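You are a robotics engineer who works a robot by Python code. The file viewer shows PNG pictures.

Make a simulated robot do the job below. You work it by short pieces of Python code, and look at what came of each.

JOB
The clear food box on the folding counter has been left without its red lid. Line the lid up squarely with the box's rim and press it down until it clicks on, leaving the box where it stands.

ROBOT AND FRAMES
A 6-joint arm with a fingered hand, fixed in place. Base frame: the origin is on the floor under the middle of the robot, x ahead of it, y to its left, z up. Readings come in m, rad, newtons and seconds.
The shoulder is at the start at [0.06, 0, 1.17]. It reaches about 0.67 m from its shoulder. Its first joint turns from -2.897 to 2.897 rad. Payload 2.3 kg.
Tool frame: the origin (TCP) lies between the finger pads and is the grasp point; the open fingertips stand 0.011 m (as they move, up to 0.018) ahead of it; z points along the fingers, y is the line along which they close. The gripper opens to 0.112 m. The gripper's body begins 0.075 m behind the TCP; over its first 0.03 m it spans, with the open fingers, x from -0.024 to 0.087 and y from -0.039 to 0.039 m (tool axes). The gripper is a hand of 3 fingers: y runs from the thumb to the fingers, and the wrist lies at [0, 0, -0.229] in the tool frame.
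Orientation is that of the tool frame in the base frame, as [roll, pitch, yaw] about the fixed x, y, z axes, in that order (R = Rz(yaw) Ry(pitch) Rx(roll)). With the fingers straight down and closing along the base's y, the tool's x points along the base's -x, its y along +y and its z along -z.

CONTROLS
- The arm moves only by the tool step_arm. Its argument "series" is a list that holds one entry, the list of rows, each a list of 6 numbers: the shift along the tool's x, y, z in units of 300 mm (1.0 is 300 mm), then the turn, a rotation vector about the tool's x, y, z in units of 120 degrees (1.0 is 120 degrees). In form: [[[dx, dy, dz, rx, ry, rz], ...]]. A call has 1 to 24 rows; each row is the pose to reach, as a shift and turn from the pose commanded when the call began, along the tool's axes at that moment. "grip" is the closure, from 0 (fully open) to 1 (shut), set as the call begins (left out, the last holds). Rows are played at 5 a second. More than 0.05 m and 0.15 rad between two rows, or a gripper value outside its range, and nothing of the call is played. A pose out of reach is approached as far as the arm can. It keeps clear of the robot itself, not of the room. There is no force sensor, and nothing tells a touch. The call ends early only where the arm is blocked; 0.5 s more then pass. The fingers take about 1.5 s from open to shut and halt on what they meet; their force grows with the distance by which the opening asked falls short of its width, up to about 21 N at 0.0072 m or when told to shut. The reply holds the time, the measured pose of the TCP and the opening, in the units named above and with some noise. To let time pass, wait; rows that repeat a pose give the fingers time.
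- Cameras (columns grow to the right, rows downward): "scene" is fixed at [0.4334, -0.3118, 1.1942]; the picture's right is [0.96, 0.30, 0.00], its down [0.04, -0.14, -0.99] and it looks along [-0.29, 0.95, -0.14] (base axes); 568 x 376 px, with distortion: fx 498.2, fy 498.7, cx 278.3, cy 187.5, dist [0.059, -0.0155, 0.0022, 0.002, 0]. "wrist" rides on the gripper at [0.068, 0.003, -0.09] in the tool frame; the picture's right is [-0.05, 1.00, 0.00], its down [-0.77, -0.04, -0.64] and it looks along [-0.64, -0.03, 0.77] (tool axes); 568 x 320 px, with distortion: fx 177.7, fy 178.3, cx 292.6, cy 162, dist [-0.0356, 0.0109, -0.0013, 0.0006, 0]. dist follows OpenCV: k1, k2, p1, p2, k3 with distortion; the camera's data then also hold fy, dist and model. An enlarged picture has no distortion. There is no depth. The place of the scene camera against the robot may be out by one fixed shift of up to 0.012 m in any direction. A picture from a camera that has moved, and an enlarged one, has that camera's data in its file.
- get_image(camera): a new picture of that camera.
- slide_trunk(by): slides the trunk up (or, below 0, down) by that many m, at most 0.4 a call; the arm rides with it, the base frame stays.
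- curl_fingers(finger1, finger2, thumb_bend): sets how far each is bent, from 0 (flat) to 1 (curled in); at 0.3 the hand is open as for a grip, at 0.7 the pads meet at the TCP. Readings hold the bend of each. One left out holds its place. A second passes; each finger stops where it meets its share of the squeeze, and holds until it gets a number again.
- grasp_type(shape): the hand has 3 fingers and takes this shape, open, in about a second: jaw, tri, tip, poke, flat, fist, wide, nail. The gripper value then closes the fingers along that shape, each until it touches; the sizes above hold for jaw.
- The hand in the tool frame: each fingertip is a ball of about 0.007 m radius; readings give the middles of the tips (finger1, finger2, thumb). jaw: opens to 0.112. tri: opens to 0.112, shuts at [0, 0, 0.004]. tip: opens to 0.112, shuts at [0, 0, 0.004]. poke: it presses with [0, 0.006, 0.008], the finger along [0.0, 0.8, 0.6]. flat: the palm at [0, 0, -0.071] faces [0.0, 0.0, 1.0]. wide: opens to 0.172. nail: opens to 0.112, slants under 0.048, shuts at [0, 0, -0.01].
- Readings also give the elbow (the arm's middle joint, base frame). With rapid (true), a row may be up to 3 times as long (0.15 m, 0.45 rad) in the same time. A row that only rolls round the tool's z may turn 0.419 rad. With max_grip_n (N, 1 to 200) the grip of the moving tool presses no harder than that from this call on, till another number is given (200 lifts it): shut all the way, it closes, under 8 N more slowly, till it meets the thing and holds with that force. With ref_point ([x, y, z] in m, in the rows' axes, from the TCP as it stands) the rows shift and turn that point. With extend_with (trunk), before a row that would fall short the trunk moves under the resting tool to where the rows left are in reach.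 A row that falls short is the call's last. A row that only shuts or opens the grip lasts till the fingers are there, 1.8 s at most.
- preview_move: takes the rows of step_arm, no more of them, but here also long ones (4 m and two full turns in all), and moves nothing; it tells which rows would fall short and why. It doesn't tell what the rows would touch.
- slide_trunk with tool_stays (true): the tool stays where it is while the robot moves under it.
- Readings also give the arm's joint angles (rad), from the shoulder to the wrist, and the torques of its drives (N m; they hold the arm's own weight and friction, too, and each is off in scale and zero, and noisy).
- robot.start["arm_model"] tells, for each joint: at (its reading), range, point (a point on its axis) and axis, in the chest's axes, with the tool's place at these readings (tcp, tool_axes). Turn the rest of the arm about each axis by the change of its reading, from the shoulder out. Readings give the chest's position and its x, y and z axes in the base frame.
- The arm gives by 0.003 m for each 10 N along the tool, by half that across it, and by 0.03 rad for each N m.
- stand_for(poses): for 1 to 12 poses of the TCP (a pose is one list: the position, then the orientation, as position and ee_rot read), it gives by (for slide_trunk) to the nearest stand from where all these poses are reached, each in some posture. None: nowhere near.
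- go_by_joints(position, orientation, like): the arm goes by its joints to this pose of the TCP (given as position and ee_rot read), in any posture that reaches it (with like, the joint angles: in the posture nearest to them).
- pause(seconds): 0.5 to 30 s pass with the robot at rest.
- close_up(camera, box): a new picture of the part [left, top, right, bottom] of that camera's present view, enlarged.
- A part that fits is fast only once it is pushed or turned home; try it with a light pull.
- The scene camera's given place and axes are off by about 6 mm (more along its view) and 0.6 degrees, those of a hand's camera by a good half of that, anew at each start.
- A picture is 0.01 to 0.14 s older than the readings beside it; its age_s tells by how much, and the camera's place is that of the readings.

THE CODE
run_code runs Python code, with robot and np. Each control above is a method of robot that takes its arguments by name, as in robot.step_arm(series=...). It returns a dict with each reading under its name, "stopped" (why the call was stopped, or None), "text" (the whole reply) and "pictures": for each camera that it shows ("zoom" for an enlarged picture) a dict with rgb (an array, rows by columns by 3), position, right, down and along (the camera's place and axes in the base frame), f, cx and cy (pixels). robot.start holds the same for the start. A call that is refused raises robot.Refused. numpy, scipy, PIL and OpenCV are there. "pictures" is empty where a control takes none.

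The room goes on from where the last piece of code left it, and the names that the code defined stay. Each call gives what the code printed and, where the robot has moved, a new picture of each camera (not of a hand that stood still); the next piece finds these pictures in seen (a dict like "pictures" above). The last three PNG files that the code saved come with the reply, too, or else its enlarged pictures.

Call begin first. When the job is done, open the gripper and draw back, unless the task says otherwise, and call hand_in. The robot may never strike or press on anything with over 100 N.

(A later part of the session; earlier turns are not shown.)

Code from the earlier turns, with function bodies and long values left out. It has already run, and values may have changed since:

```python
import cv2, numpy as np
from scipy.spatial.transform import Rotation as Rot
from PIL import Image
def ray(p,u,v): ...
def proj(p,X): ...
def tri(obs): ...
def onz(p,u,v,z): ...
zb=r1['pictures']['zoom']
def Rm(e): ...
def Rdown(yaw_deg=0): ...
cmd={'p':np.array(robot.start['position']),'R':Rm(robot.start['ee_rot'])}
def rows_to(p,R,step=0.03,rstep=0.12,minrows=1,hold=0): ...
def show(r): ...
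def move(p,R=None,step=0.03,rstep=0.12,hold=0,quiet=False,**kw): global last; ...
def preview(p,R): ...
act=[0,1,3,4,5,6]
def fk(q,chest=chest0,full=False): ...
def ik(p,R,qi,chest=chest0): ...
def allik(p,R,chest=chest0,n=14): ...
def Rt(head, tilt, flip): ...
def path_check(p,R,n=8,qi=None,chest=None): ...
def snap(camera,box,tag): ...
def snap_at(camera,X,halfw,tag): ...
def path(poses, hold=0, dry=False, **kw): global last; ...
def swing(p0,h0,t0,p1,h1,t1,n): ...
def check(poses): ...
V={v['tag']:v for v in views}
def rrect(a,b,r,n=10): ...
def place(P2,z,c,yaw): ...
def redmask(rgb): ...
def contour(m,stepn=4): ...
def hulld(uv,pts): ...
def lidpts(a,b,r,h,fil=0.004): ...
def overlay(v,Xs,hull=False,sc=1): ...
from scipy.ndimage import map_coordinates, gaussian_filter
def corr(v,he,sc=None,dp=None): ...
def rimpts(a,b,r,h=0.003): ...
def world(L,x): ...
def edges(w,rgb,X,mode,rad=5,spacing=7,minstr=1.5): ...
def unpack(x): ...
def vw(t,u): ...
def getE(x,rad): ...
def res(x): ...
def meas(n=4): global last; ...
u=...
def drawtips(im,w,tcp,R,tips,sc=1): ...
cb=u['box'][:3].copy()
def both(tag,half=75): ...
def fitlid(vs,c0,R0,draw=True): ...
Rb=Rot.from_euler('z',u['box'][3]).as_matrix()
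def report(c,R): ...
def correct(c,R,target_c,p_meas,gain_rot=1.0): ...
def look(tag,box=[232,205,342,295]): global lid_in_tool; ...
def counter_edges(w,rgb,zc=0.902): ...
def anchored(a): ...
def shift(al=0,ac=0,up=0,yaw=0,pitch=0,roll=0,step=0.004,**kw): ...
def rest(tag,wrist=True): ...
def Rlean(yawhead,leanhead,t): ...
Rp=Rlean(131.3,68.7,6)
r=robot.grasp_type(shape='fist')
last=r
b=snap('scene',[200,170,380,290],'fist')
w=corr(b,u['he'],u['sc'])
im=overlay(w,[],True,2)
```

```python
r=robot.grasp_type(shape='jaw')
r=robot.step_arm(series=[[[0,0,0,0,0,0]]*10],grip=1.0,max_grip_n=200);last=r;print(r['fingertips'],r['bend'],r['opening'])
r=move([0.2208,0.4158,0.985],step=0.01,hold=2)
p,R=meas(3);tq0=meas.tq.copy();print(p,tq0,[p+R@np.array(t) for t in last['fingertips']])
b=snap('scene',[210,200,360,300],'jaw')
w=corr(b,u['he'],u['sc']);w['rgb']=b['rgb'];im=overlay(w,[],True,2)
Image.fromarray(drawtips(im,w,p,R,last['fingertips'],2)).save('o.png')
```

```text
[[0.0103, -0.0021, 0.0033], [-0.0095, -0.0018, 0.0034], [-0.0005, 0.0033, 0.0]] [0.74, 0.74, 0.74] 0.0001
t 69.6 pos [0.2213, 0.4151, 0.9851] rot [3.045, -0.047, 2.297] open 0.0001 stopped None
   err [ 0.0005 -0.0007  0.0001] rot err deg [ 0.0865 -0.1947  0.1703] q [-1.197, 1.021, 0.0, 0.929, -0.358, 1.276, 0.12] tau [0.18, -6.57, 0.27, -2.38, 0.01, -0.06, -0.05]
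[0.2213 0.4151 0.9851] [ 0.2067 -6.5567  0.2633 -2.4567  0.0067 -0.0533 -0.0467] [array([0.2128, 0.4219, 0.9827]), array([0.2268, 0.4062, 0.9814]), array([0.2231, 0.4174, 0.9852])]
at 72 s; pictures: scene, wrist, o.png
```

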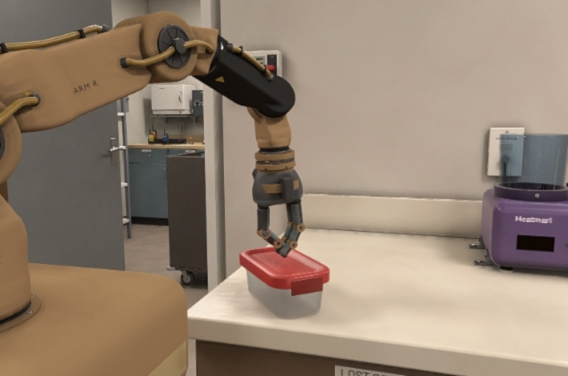

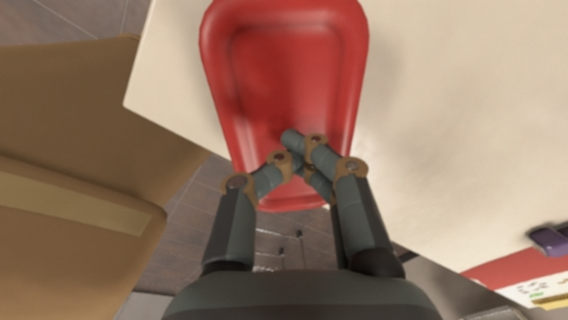

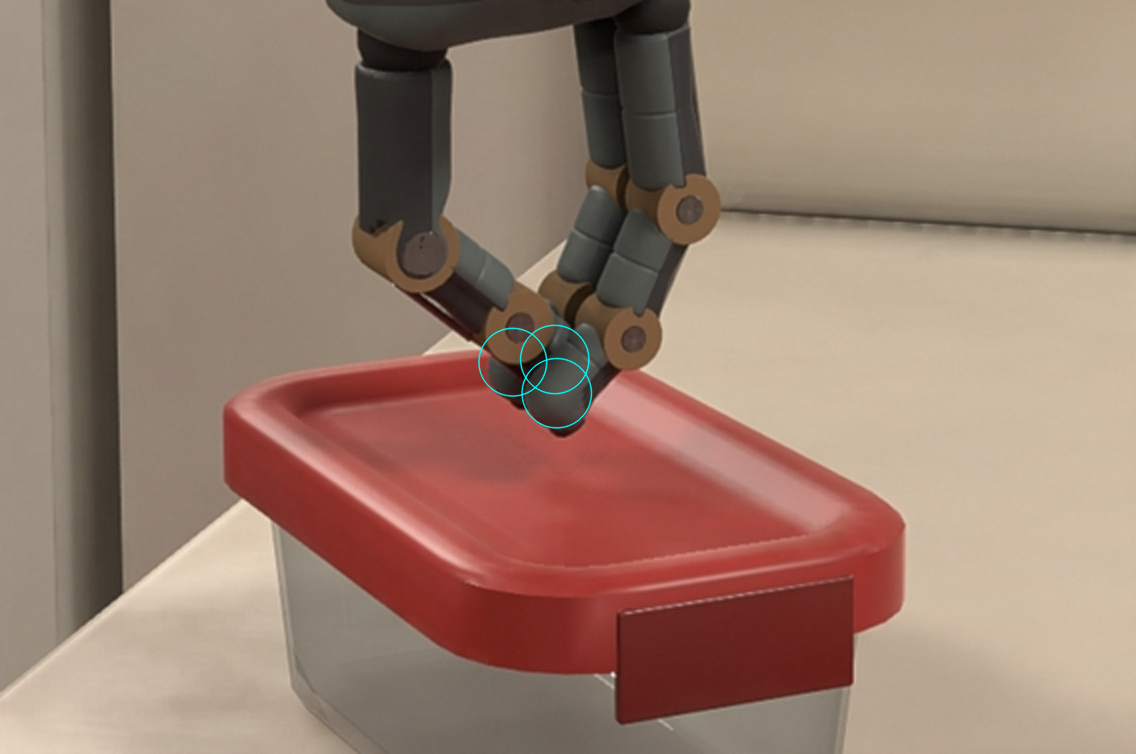

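```python
def force(r,tq=None):
    q=np.array(r['joint angles']);p,R,pts,axs=fk(q,np.array(r['chest position']),True)
    J=np.cross(axs,p-pts);dt=(np.array(r['joint torques'] if tq is None else tq)-tq0)[act]
    return -np.linalg.lstsq(J,dt,rcond=None)[0]
def tabpos(b):
    # row of lid's lower edge at a few columns, and of the tab's lower edge (px, 2.9 px per mm)
    F=b['rgb'].astype(float);G=gaussian_filter((F[...,0]-F[...,1])/(F[...,0]+F[...,1]+20),0.8);o=[]
    for col in (92,170,280,330,440,470):
        pr=G[120:330,col-2:col+3].mean(1);i=np.nonzero(pr>0.25)[0].max();o.append(round(120+i+(pr[i]-0.25)/(pr[i]-pr[i+1]),1))
    return np.array(o,float)
ref=tabpos(V['r0s']);print(ref)
def pstep(dz,al=0,ac=0):
    r=move(cmd['p']+Rb@np.array([al,ac,-dz])/1000,step=0.0015,hold=2,quiet=True)
    p,R=meas(2);b=snap('scene',[222,232,348,316],'p');F=force(last,meas.tq)
    print('cmdz %.4f'%cmd['p'][2],'pos',p,'F',np.round(F,1),'lid down mm',np.round((tabpos(b)-ref)/2.9,1),'tips',[t[1:] for t in last['fingertips']])
    return F,b
F,b=pstep(7)
for i in range(6):
    F,b=pstep(3)
    if F[2]>14: break
Image.fromarray(cv2.resize(b['rgb'],None,fx=2,fy=2,interpolation=cv2.INTER_CUBIC)).save('o.png')
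```

```text
[153.  212.7 257.3 284.3 265.7 226.9]
cmdz 0.9780 pos [0.2214 0.414  0.978 ] F [0.1 0.1 0. ] lid down mm [0. 0. 0. 0. 0. 0.] tips [[-0.0018, 0.0027], [-0.0016, 0.0031], [0.0037, -0.001]]
cmdz 0.9750 pos [0.2205 0.414  0.9751] F [ 0.1  0.2 -0.3] lid down mm [0. 0. 0. 0. 0. 0.] tips [[-0.0016, 0.0038], [-0.0016, 0.0017], [0.003, 0.0]]
cmdz 0.9720 pos [0.2203 0.4143 0.9756] F [0.3 0.6 3.1] lid down mm [0.2 0.2 0.1 0.1 0.1 0. ] tips [[-0.0018, 0.0031], [-0.0016, 0.0017], [0.003, 0.0]]
cmdz 0.9690 pos [0.2204 0.4141 0.9733] F [ 2.6 -0.5  6.5] lid down mm [ 0.4  0.5  0.1  0.   0.  -0.2] tips [[-0.003, 0.0019], [-0.0026, 0.0015], [0.0028, -0.0008]]
cmdz 0.9660 pos [0.2217 0.4152 0.9718] F [ 1.4  3.4 11.2] lid down mm [ 0.5  0.6  0.2  0.1  0.1 -0.1] tips [[-0.0037, 0.0003], [-0.0026, 0.0015], [0.0044, 0.0]]
cmdz 0.9630 pos [0.2218 0.4153 0.9723] F [ 2.   3.4 17.2] lid down mm [ 0.6  0.7  0.3  0.1  0.1 -0.1] tips [[-0.0021, 0.0007], [-0.0024, 0.0006], [0.0032, -0.0011]]
at 91 s; pictures: scene, wrist, o.png
```

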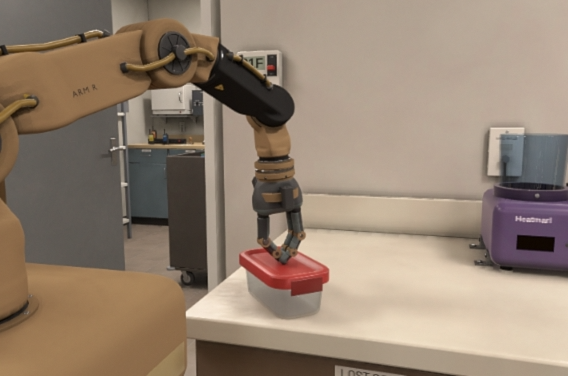

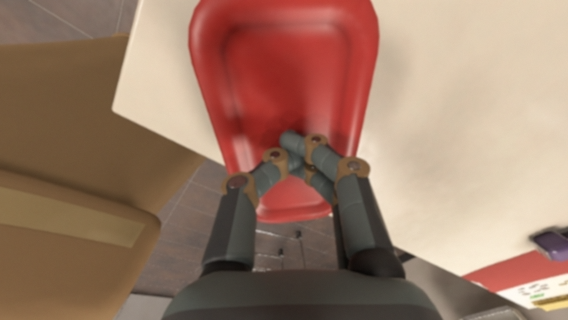

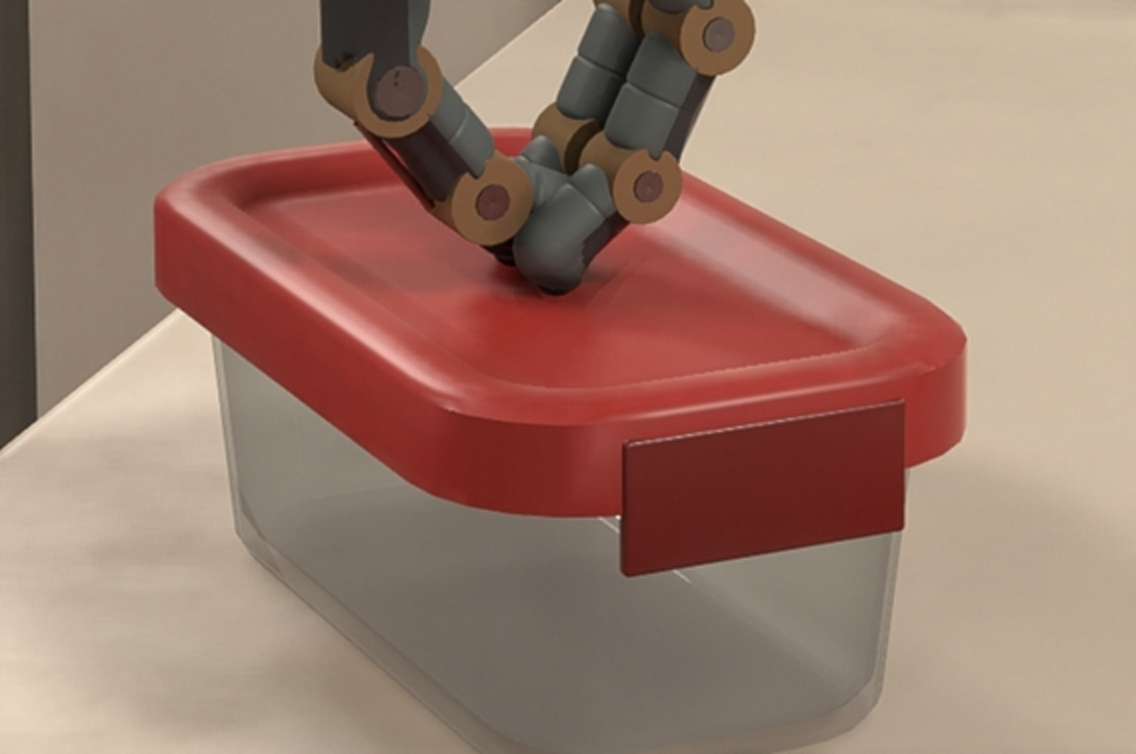

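```python
for i in range(5):
    F,b=pstep(3,al=0.1,ac=-0.5)
    if F[2]>38 or np.mean((tabpos(b)-ref)/2.9)>1.5 or last['stopped']: break
Image.fromarray(cv2.resize(b['rgb'],None,fx=2,fy=2,interpolation=cv2.INTER_CUBIC)).save('o.png')
```

```text
cmdz 0.9600 pos [0.2211 0.4158 0.9708] F [ 4.7  4.2 21.2] lid down mm [ 0.7  0.8  0.3  0.1  0.1 -0.1] tips [[-0.0037, 0.0005], [-0.0028, 0.0003], [0.004, -0.0013]]
cmdz 0.9570 pos [0.2224 0.4156 0.9705] F [ 4.6  6.1 24.1] lid down mm [ 0.8  0.9  0.3  0.2  0.2 -0.2] tips [[-0.0038, -0.0001], [-0.0043, -0.0013], [0.0057, -0.0026]]
STOPPED clock: 97.8
position: [0.2234, 0.4176, 0.9727]
ee_rot: [3.036, -0.041, 2.301]
opening: 0.0001
shape: jaw
bend: [0.75, 0.75, 0.84]
fingertips: [[0.0097, -0.0022, 0.0025], [-0.0101, -0.0024, 0.0013], [0.0006, 0.0038, -0.0008]]
joint angles: [-1.201, 1.063, 0.0, 0.908, -0.356, 1.244, 0.134]
joint torques: [-0.01, -3.86, 0.28, -0.54, 0.33, 0.15, 0.0]
elbow: [0.1386, 0.196, 1.256]
joints allow a turn about the tool's z of: [2.793, -3.142]
trunk travel left (down, up): [-0.525, 0.065]
chest position: [-0.0023, 0.0016, 1.17]
chest axes: [[1.0, 0.0, 0.0011], [0.0, 1.0, -0.0016], [-0.0011, 0.0016, 1.0]]
stopped in row 5: the arm was blocked; the commanded pose is now the measured one
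cmdz 0.9540 pos [0.2234 0.4177 0.9728] F [1.  0.4 6.6] lid down mm [ 0.6  0.7  0.2  0.   0.  -0.2] tips [[-0.0024, 0.0017], [-0.0024, 0.0013], [0.004, 0.0001]]
cmdz 0.9510 pos [0.2236 0.4178 0.9724] F [ 0.9  0.5 12.2] lid down mm [ 0.6  0.7  0.2  0.   0.  -0.2] tips [[-0.0024, 0.0017], [-0.0024, 0.0013], [0.0026, 0.0004]]
cmdz 0.9480 pos [0.2223 0.4183 0.9732] F [ 0.7  0.1 15.9] lid down mm [ 0.6  0.7  0.2  0.   0.  -0.2] tips [[-0.0023, 0.0011], [-0.0034, 0.0002], [0.0031, 0.0002]]
at 105 s; pictures: scene, wrist, o.png
```

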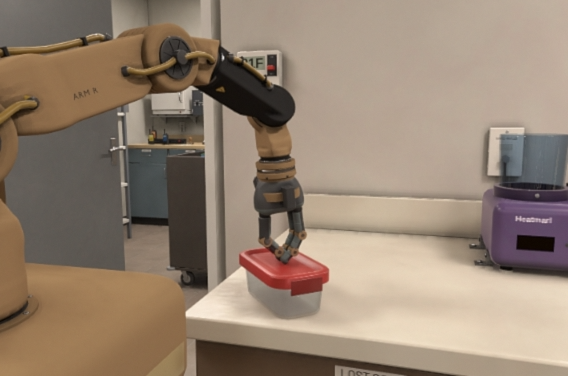

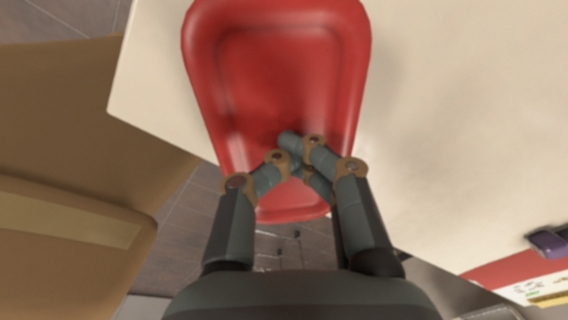

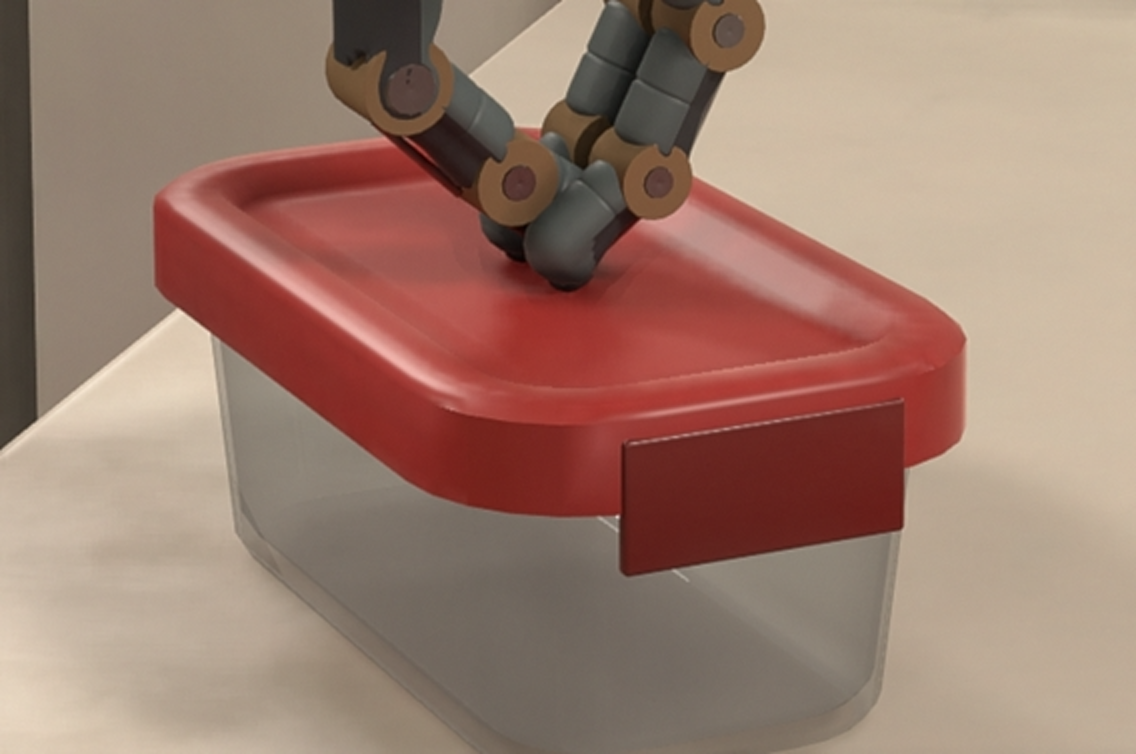

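```python
cmd['p']=np.array([0.2234,0.4176,0.9727])+2*Rb@np.array([0.1,-0.5,-3])/1000;cmd['R']=Rm([3.036,-0.041,2.301])
_move=move
def move(*a,**k):
    r=_move(*a,**k)
    if r['stopped'] and 'measured' in r['text']:
        cmd['p']=np.array(r['position']);cmd['R']=Rm(r['ee_rot'])
    move.stopped=r['stopped']
    return r
r=move([0.2225,0.417,1.02],step=0.008,hold=1)
r=robot.step_arm(series=[[[0,0,0,0,0,0]]*8],grip=0.0);last=r
Rg=Rt(131.3,18,True)
r=move([0.2245,0.4125,1.01],Rg,rstep=0.06,hold=2)
p,Rr=meas(1)
c,R=rest('r1');print((tabpos(V['r1s'])-ref)/2.9)
print(ik(np.array([0.2245,0.4125,0.958]),Rg,np.array(last['joint angles'])))
```

```text
t 108.6 pos [0.2235, 0.4172, 1.0178] rot [3.035, -0.044, 2.3] open 0.0001 stopped None
   err [ 0.001   0.0002 -0.0022] rot err deg [ 0.1663  0.0719 -0.0597] q [-1.199, 0.991, 0.0, 0.838, -0.414, 1.415, 0.072] tau [0.14, -6.27, 0.19, -2.64, 0.01, -0.04, -0.07]
t 112.5 pos [0.2261, 0.4127, 1.0082] rot [3.137, -0.318, 2.292] open 0.1108 stopped None
   err [ 0.0016  0.0002 -0.0018] rot err deg [ 0.3304 -0.0426 -0.0599] q [-1.031, 0.972, 0.0, 0.97, -0.03, 1.314, -0.194] tau [-0.27, -6.36, 0.31, -2.63, 0.16, 0.11, -0.01]
anchor mm -0.3 -0.2
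lid centre [0.2213 0.4147 0.9664] rel box (along,across,up) mm [0.3707 0.3494 7.7888] rel rot deg (roll,pitch,yaw) [ 0.329   0.3485 -0.1559]
r1 77 481 65 286
[ 0.4483  0.5517  0.069  -0.069  -0.0345 -0.2759]
(array([-1.0411,  1.0848,  0.    ,  0.9797,  0.032 ,  1.1793, -0.1836]), np.float64(3.306705147212814e-08))
at 113 s; pictures: scene, wrist, o.png
```

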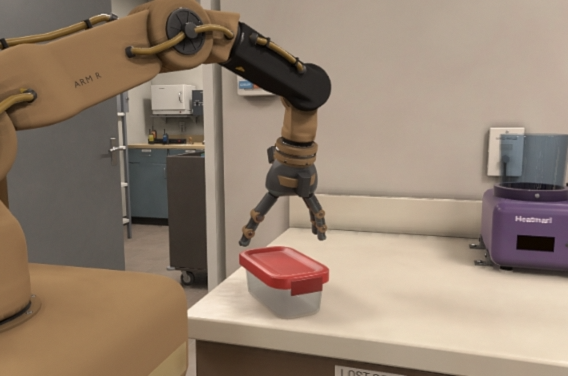

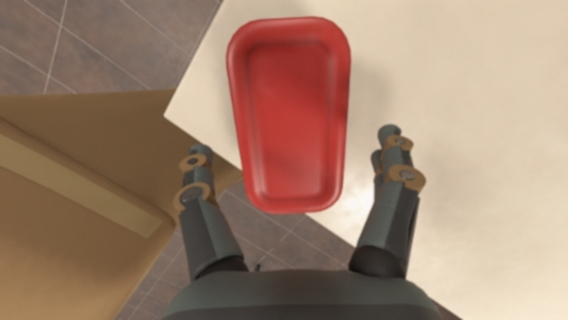

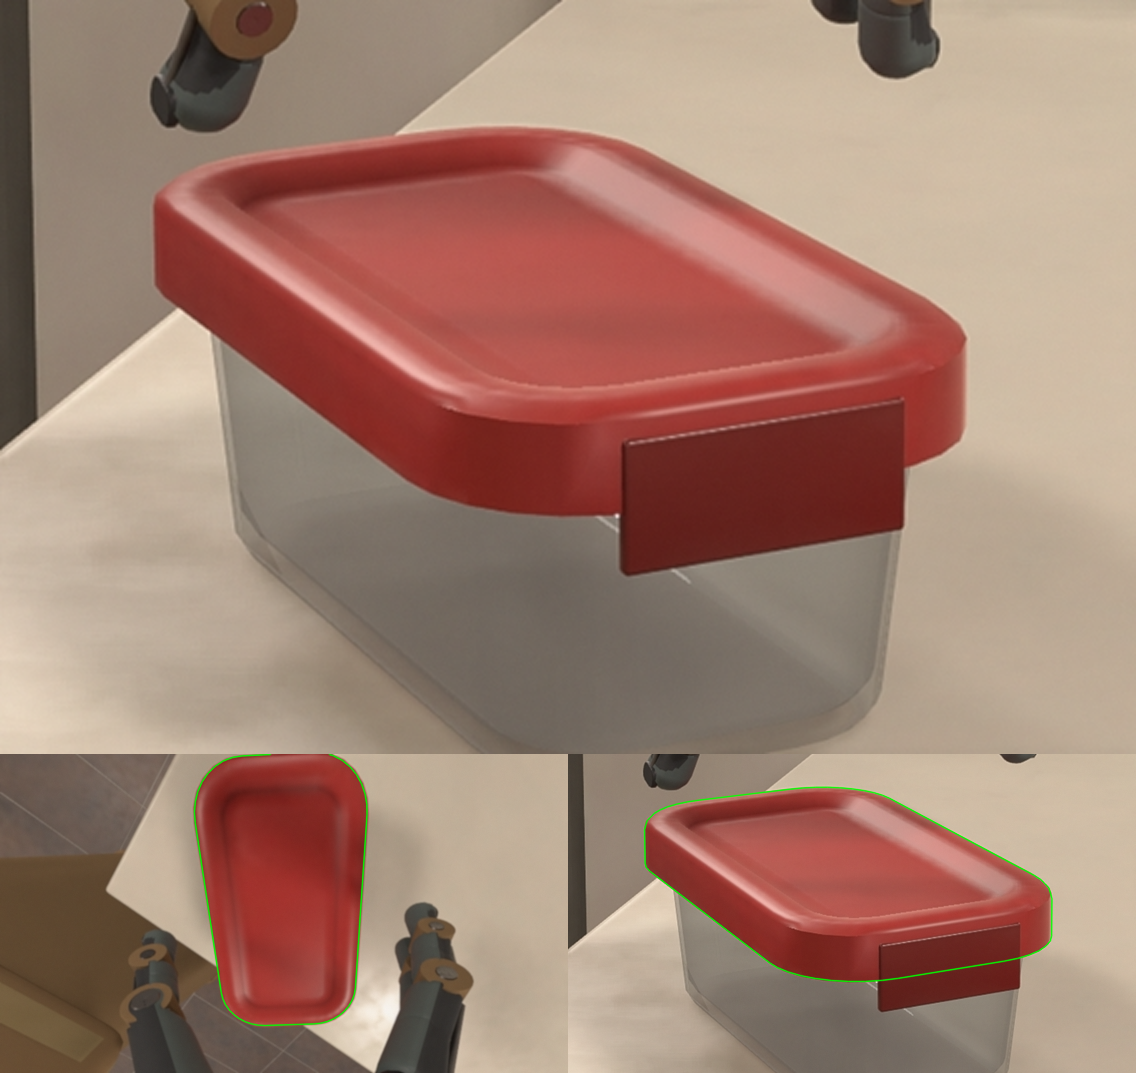

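```python
r=move([0.2215,0.4128,0.962],step=0.008,hold=2)
r=robot.step_arm(series=[[[0,0,0,0,0,0]]*10],grip=0.3,max_grip_n=8);last=r;print(r['opening'],r['fingertips'])
b0=snap('scene',[222,236,348,320],'pull0')
r=move(cmd['p']+[0,0,0.006],step=0.0015,hold=2)
b1=snap('scene',[222,236,348,320],'pull1')
Image.fromarray(np.hstack([b0['rgb'],b1['rgb']])).save('o.png')
```

```text
t 114.9 pos [0.2221, 0.4126, 0.9607] rot [3.138, -0.316, 2.291] open 0.1108 stopped None
   err [ 0.0006 -0.0002 -0.0013] rot err deg [ 0.2084 -0.0775 -0.0992] q [-1.038, 1.054, 0.0, 1.038, 0.058, 1.14, -0.188] tau [0.03, -6.32, 0.27, -2.53, 0.2, 0.02, -0.01]
0.0935 [[0.0099, 0.053, 0.0055], [-0.0106, 0.0535, 0.005], [0.0007, -0.0542, 0.0044]]
t 119.2 pos [0.221, 0.4126, 0.9646] rot [3.138, -0.316, 2.291] open 0.0935 stopped None
   err [-0.0005 -0.0002 -0.0034] rot err deg [ 0.2084 -0.0775 -0.0992] q [-1.042, 1.042, 0.0, 1.042, 0.052, 1.15, -0.183] tau [0.35, -6.62, 0.27, -2.67, 0.32, 0.08, -0.07]
at 119 s; pictures: scene, wrist, o.png
```

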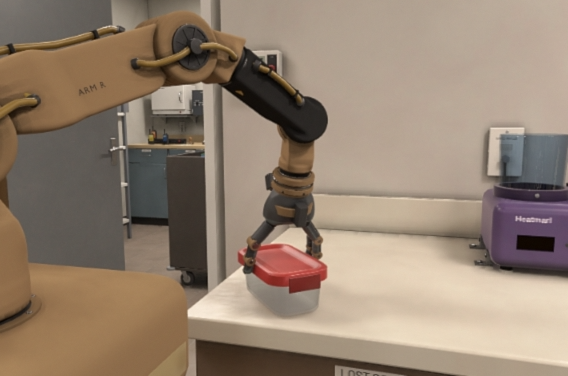

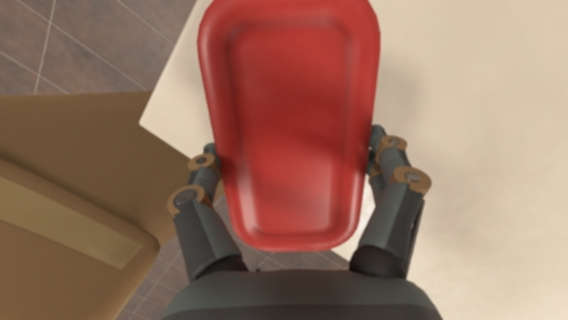

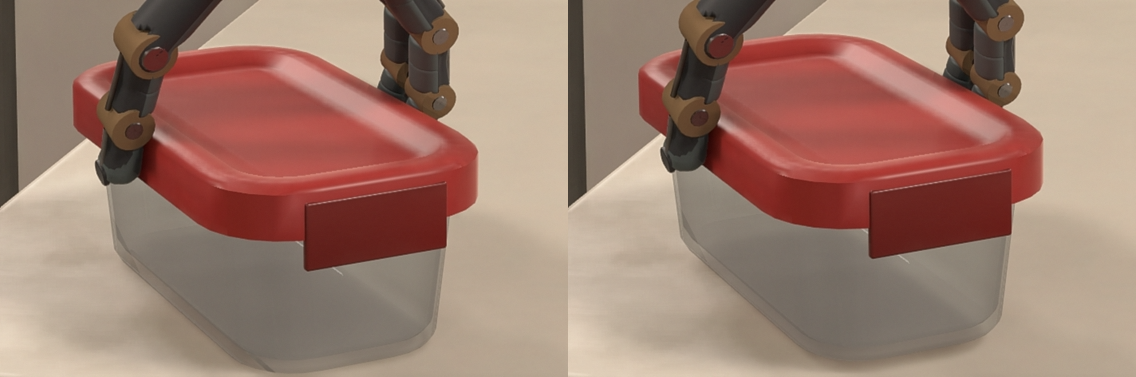

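```python
a=snap('wrist',[110,0,470,270],'pullw');b=snap('scene',[222,232,348,316],'pulls')
c,R,e,ims=fitlid([anchored(a),b],cb+[-0.002,-0.001,0.012],Rb);report(c,R)
d=np.clip(cb-c,-0.003,0.003);d[2]=0;print(d)
r=move(cmd['p']+d,step=0.001,hold=2)
r=move(cmd['p']+[0,0,-0.0065],step=0.001,hold=2)
b=snap('scene',[222,232,348,316],'down');print((tabpos(b)-ref)/2.9)
```

```text
anchor mm -0.9 -0.5
lid centre [0.2191 0.4133 0.9708] rel box (along,across,up) mm [ 0.7338  2.9969 12.1989] rel rot deg (roll,pitch,yaw) [-0.0993  0.2122 -0.6073]
[0.0027 0.0014 0.    ]
t 120.5 pos [0.2238, 0.4143, 0.9647] rot [3.138, -0.316, 2.291] open 0.0934 stopped None
   err [-0.0004  0.0001 -0.0033] rot err deg [ 0.2084 -0.0775 -0.0992] q [-1.037, 1.058, 0.0, 1.007, 0.04, 1.173, -0.188] tau [0.18, -7.25, 0.23, -2.51, 0.33, -0.01, -0.03]
t 122.4 pos [0.2248, 0.414, 0.9589] rot [3.137, -0.316, 2.291] open 0.0917 stopped None
   err [ 0.0006 -0.0002 -0.0026] rot err deg [ 0.2443 -0.1184 -0.1169] q [-1.035, 1.073, 0.0, 1.004, 0.049, 1.161, -0.192] tau [0.53, -5.67, 0.31, -1.6, -0.21, 0.07, -0.07]
[-0.4828 -0.2069  0.1379  0.2414  0.3103  0.4138]
at 122 s; pictures: scene, wrist, 202_zoom.png, 203_zoom.png, 206_zoom.png
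```

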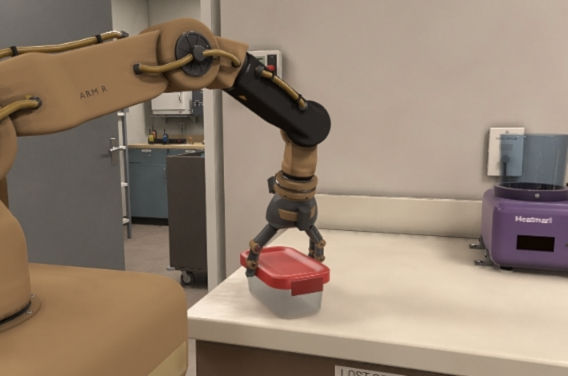

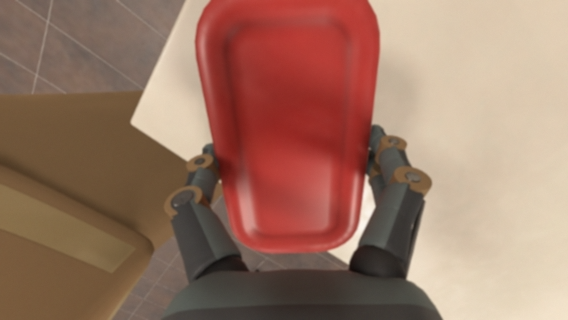

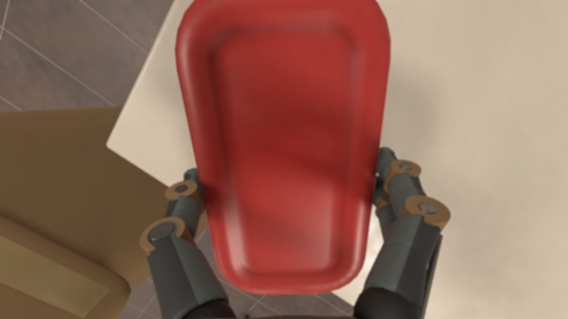

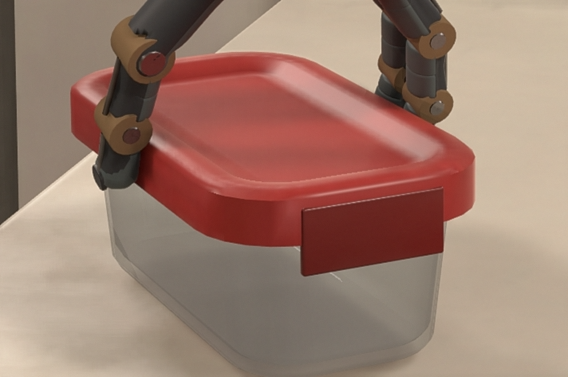

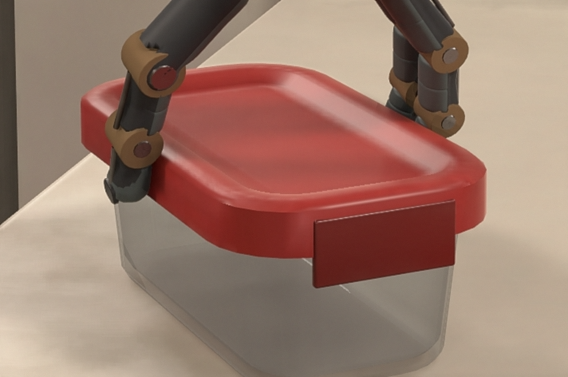

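```python
r=robot.step_arm(series=[[[0,0,0,0,0,0]]*8],grip=0.0);last=r;print(r['opening'])
r=move(cmd['p']+[0,0,0.065],step=0.008,hold=2)
p,Rr=meas(1)
c,R=rest('r2');print((tabpos(V['r2s'])-ref)/2.9)
r=move([0.19,0.36,1.13],step=0.02,hold=2)
r=robot.pause(seconds=2)
e=snap('scene',[230,235,350,325],'end')
Image.fromarray(np.hstack([zb['rgb'],e['rgb']])).save('cmp.png')
```

```text
0.1112
t 127.3 pos [0.2234, 0.4141, 1.0235] rot [-3.138, -0.319, 2.289] open 0.1112 stopped None
   err [-0.0008 -0.0001 -0.003 ] rot err deg [ 0.0797  0.3299 -0.0859] q [-1.033, 0.962, 0.0, 0.913, -0.068, 1.401, -0.197] tau [0.35, -6.18, 0.23, -2.55, 0.29, 0.07, -0.08]
anchor mm -0.3 0.3
lid centre [0.2225 0.4152 0.9663] rel box (along,across,up) mm [-0.0439 -0.8088  7.6935] rel rot deg (roll,pitch,yaw) [ 0.3145  0.349  -0.3809]
r2 81 485 65 287
[-0.5517 -0.2759  0.069   0.1724  0.2414  0.3448]
t 129.7 pos [0.1898, 0.36, 1.1273] rot [-3.138, -0.319, 2.289] open 0.1112 stopped None
   err [-0.0002  0.     -0.0027] rot err deg [ 0.0797  0.3299 -0.0859] q [-1.037, 0.51, 0.0, 1.25, -0.133, 1.538, -0.206] tau [0.09, -4.93, 0.27, -2.61, 0.18, 0.09, -0.08]
at 132 s; pictures: scene, wrist, o.png, cmp.png
```

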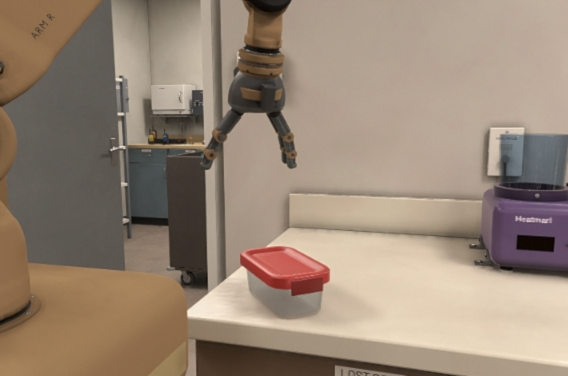

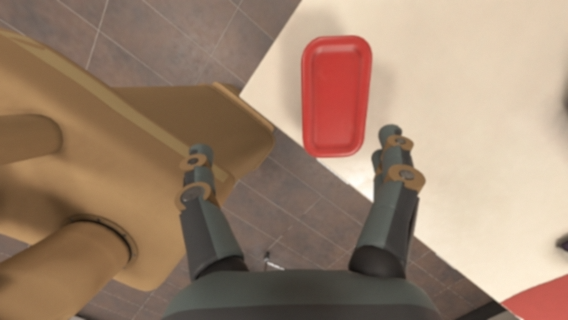

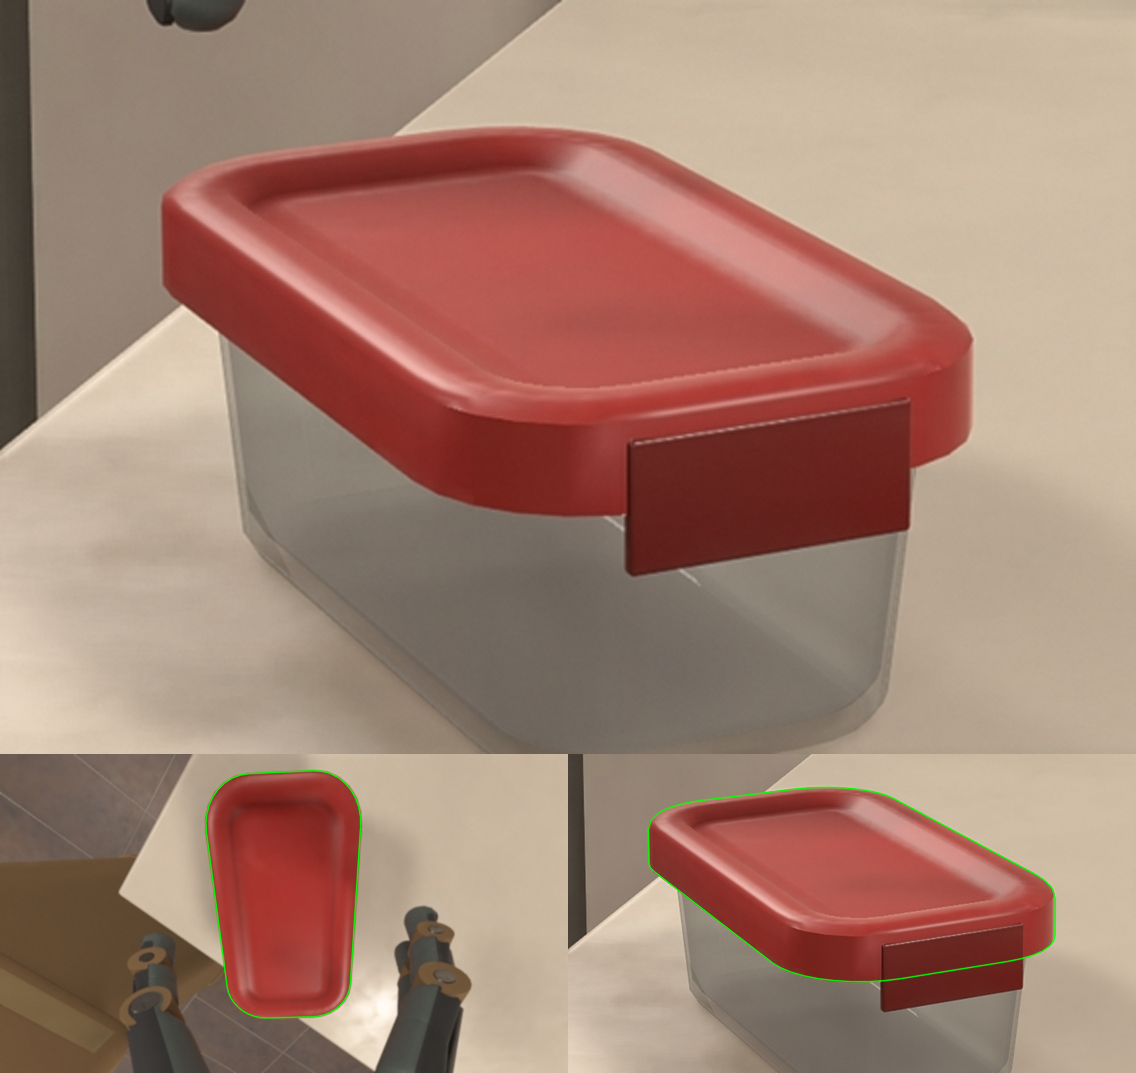

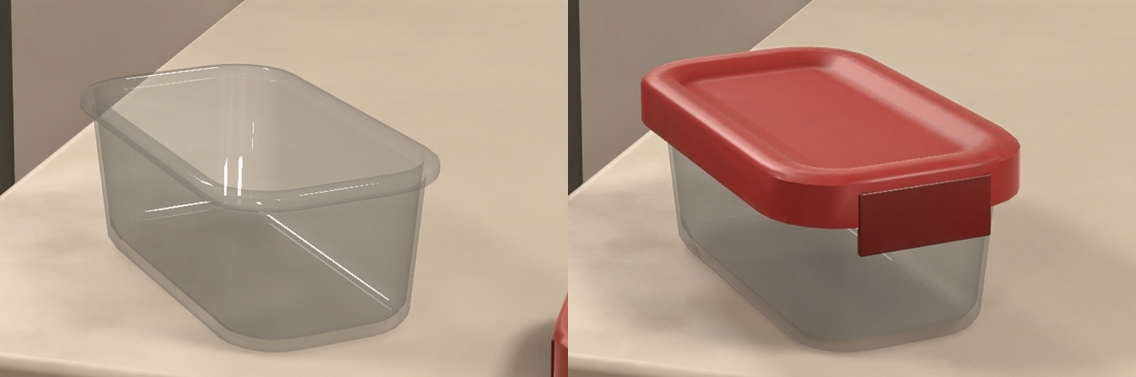

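Request:
hand_in()

```text
Handed in.
```

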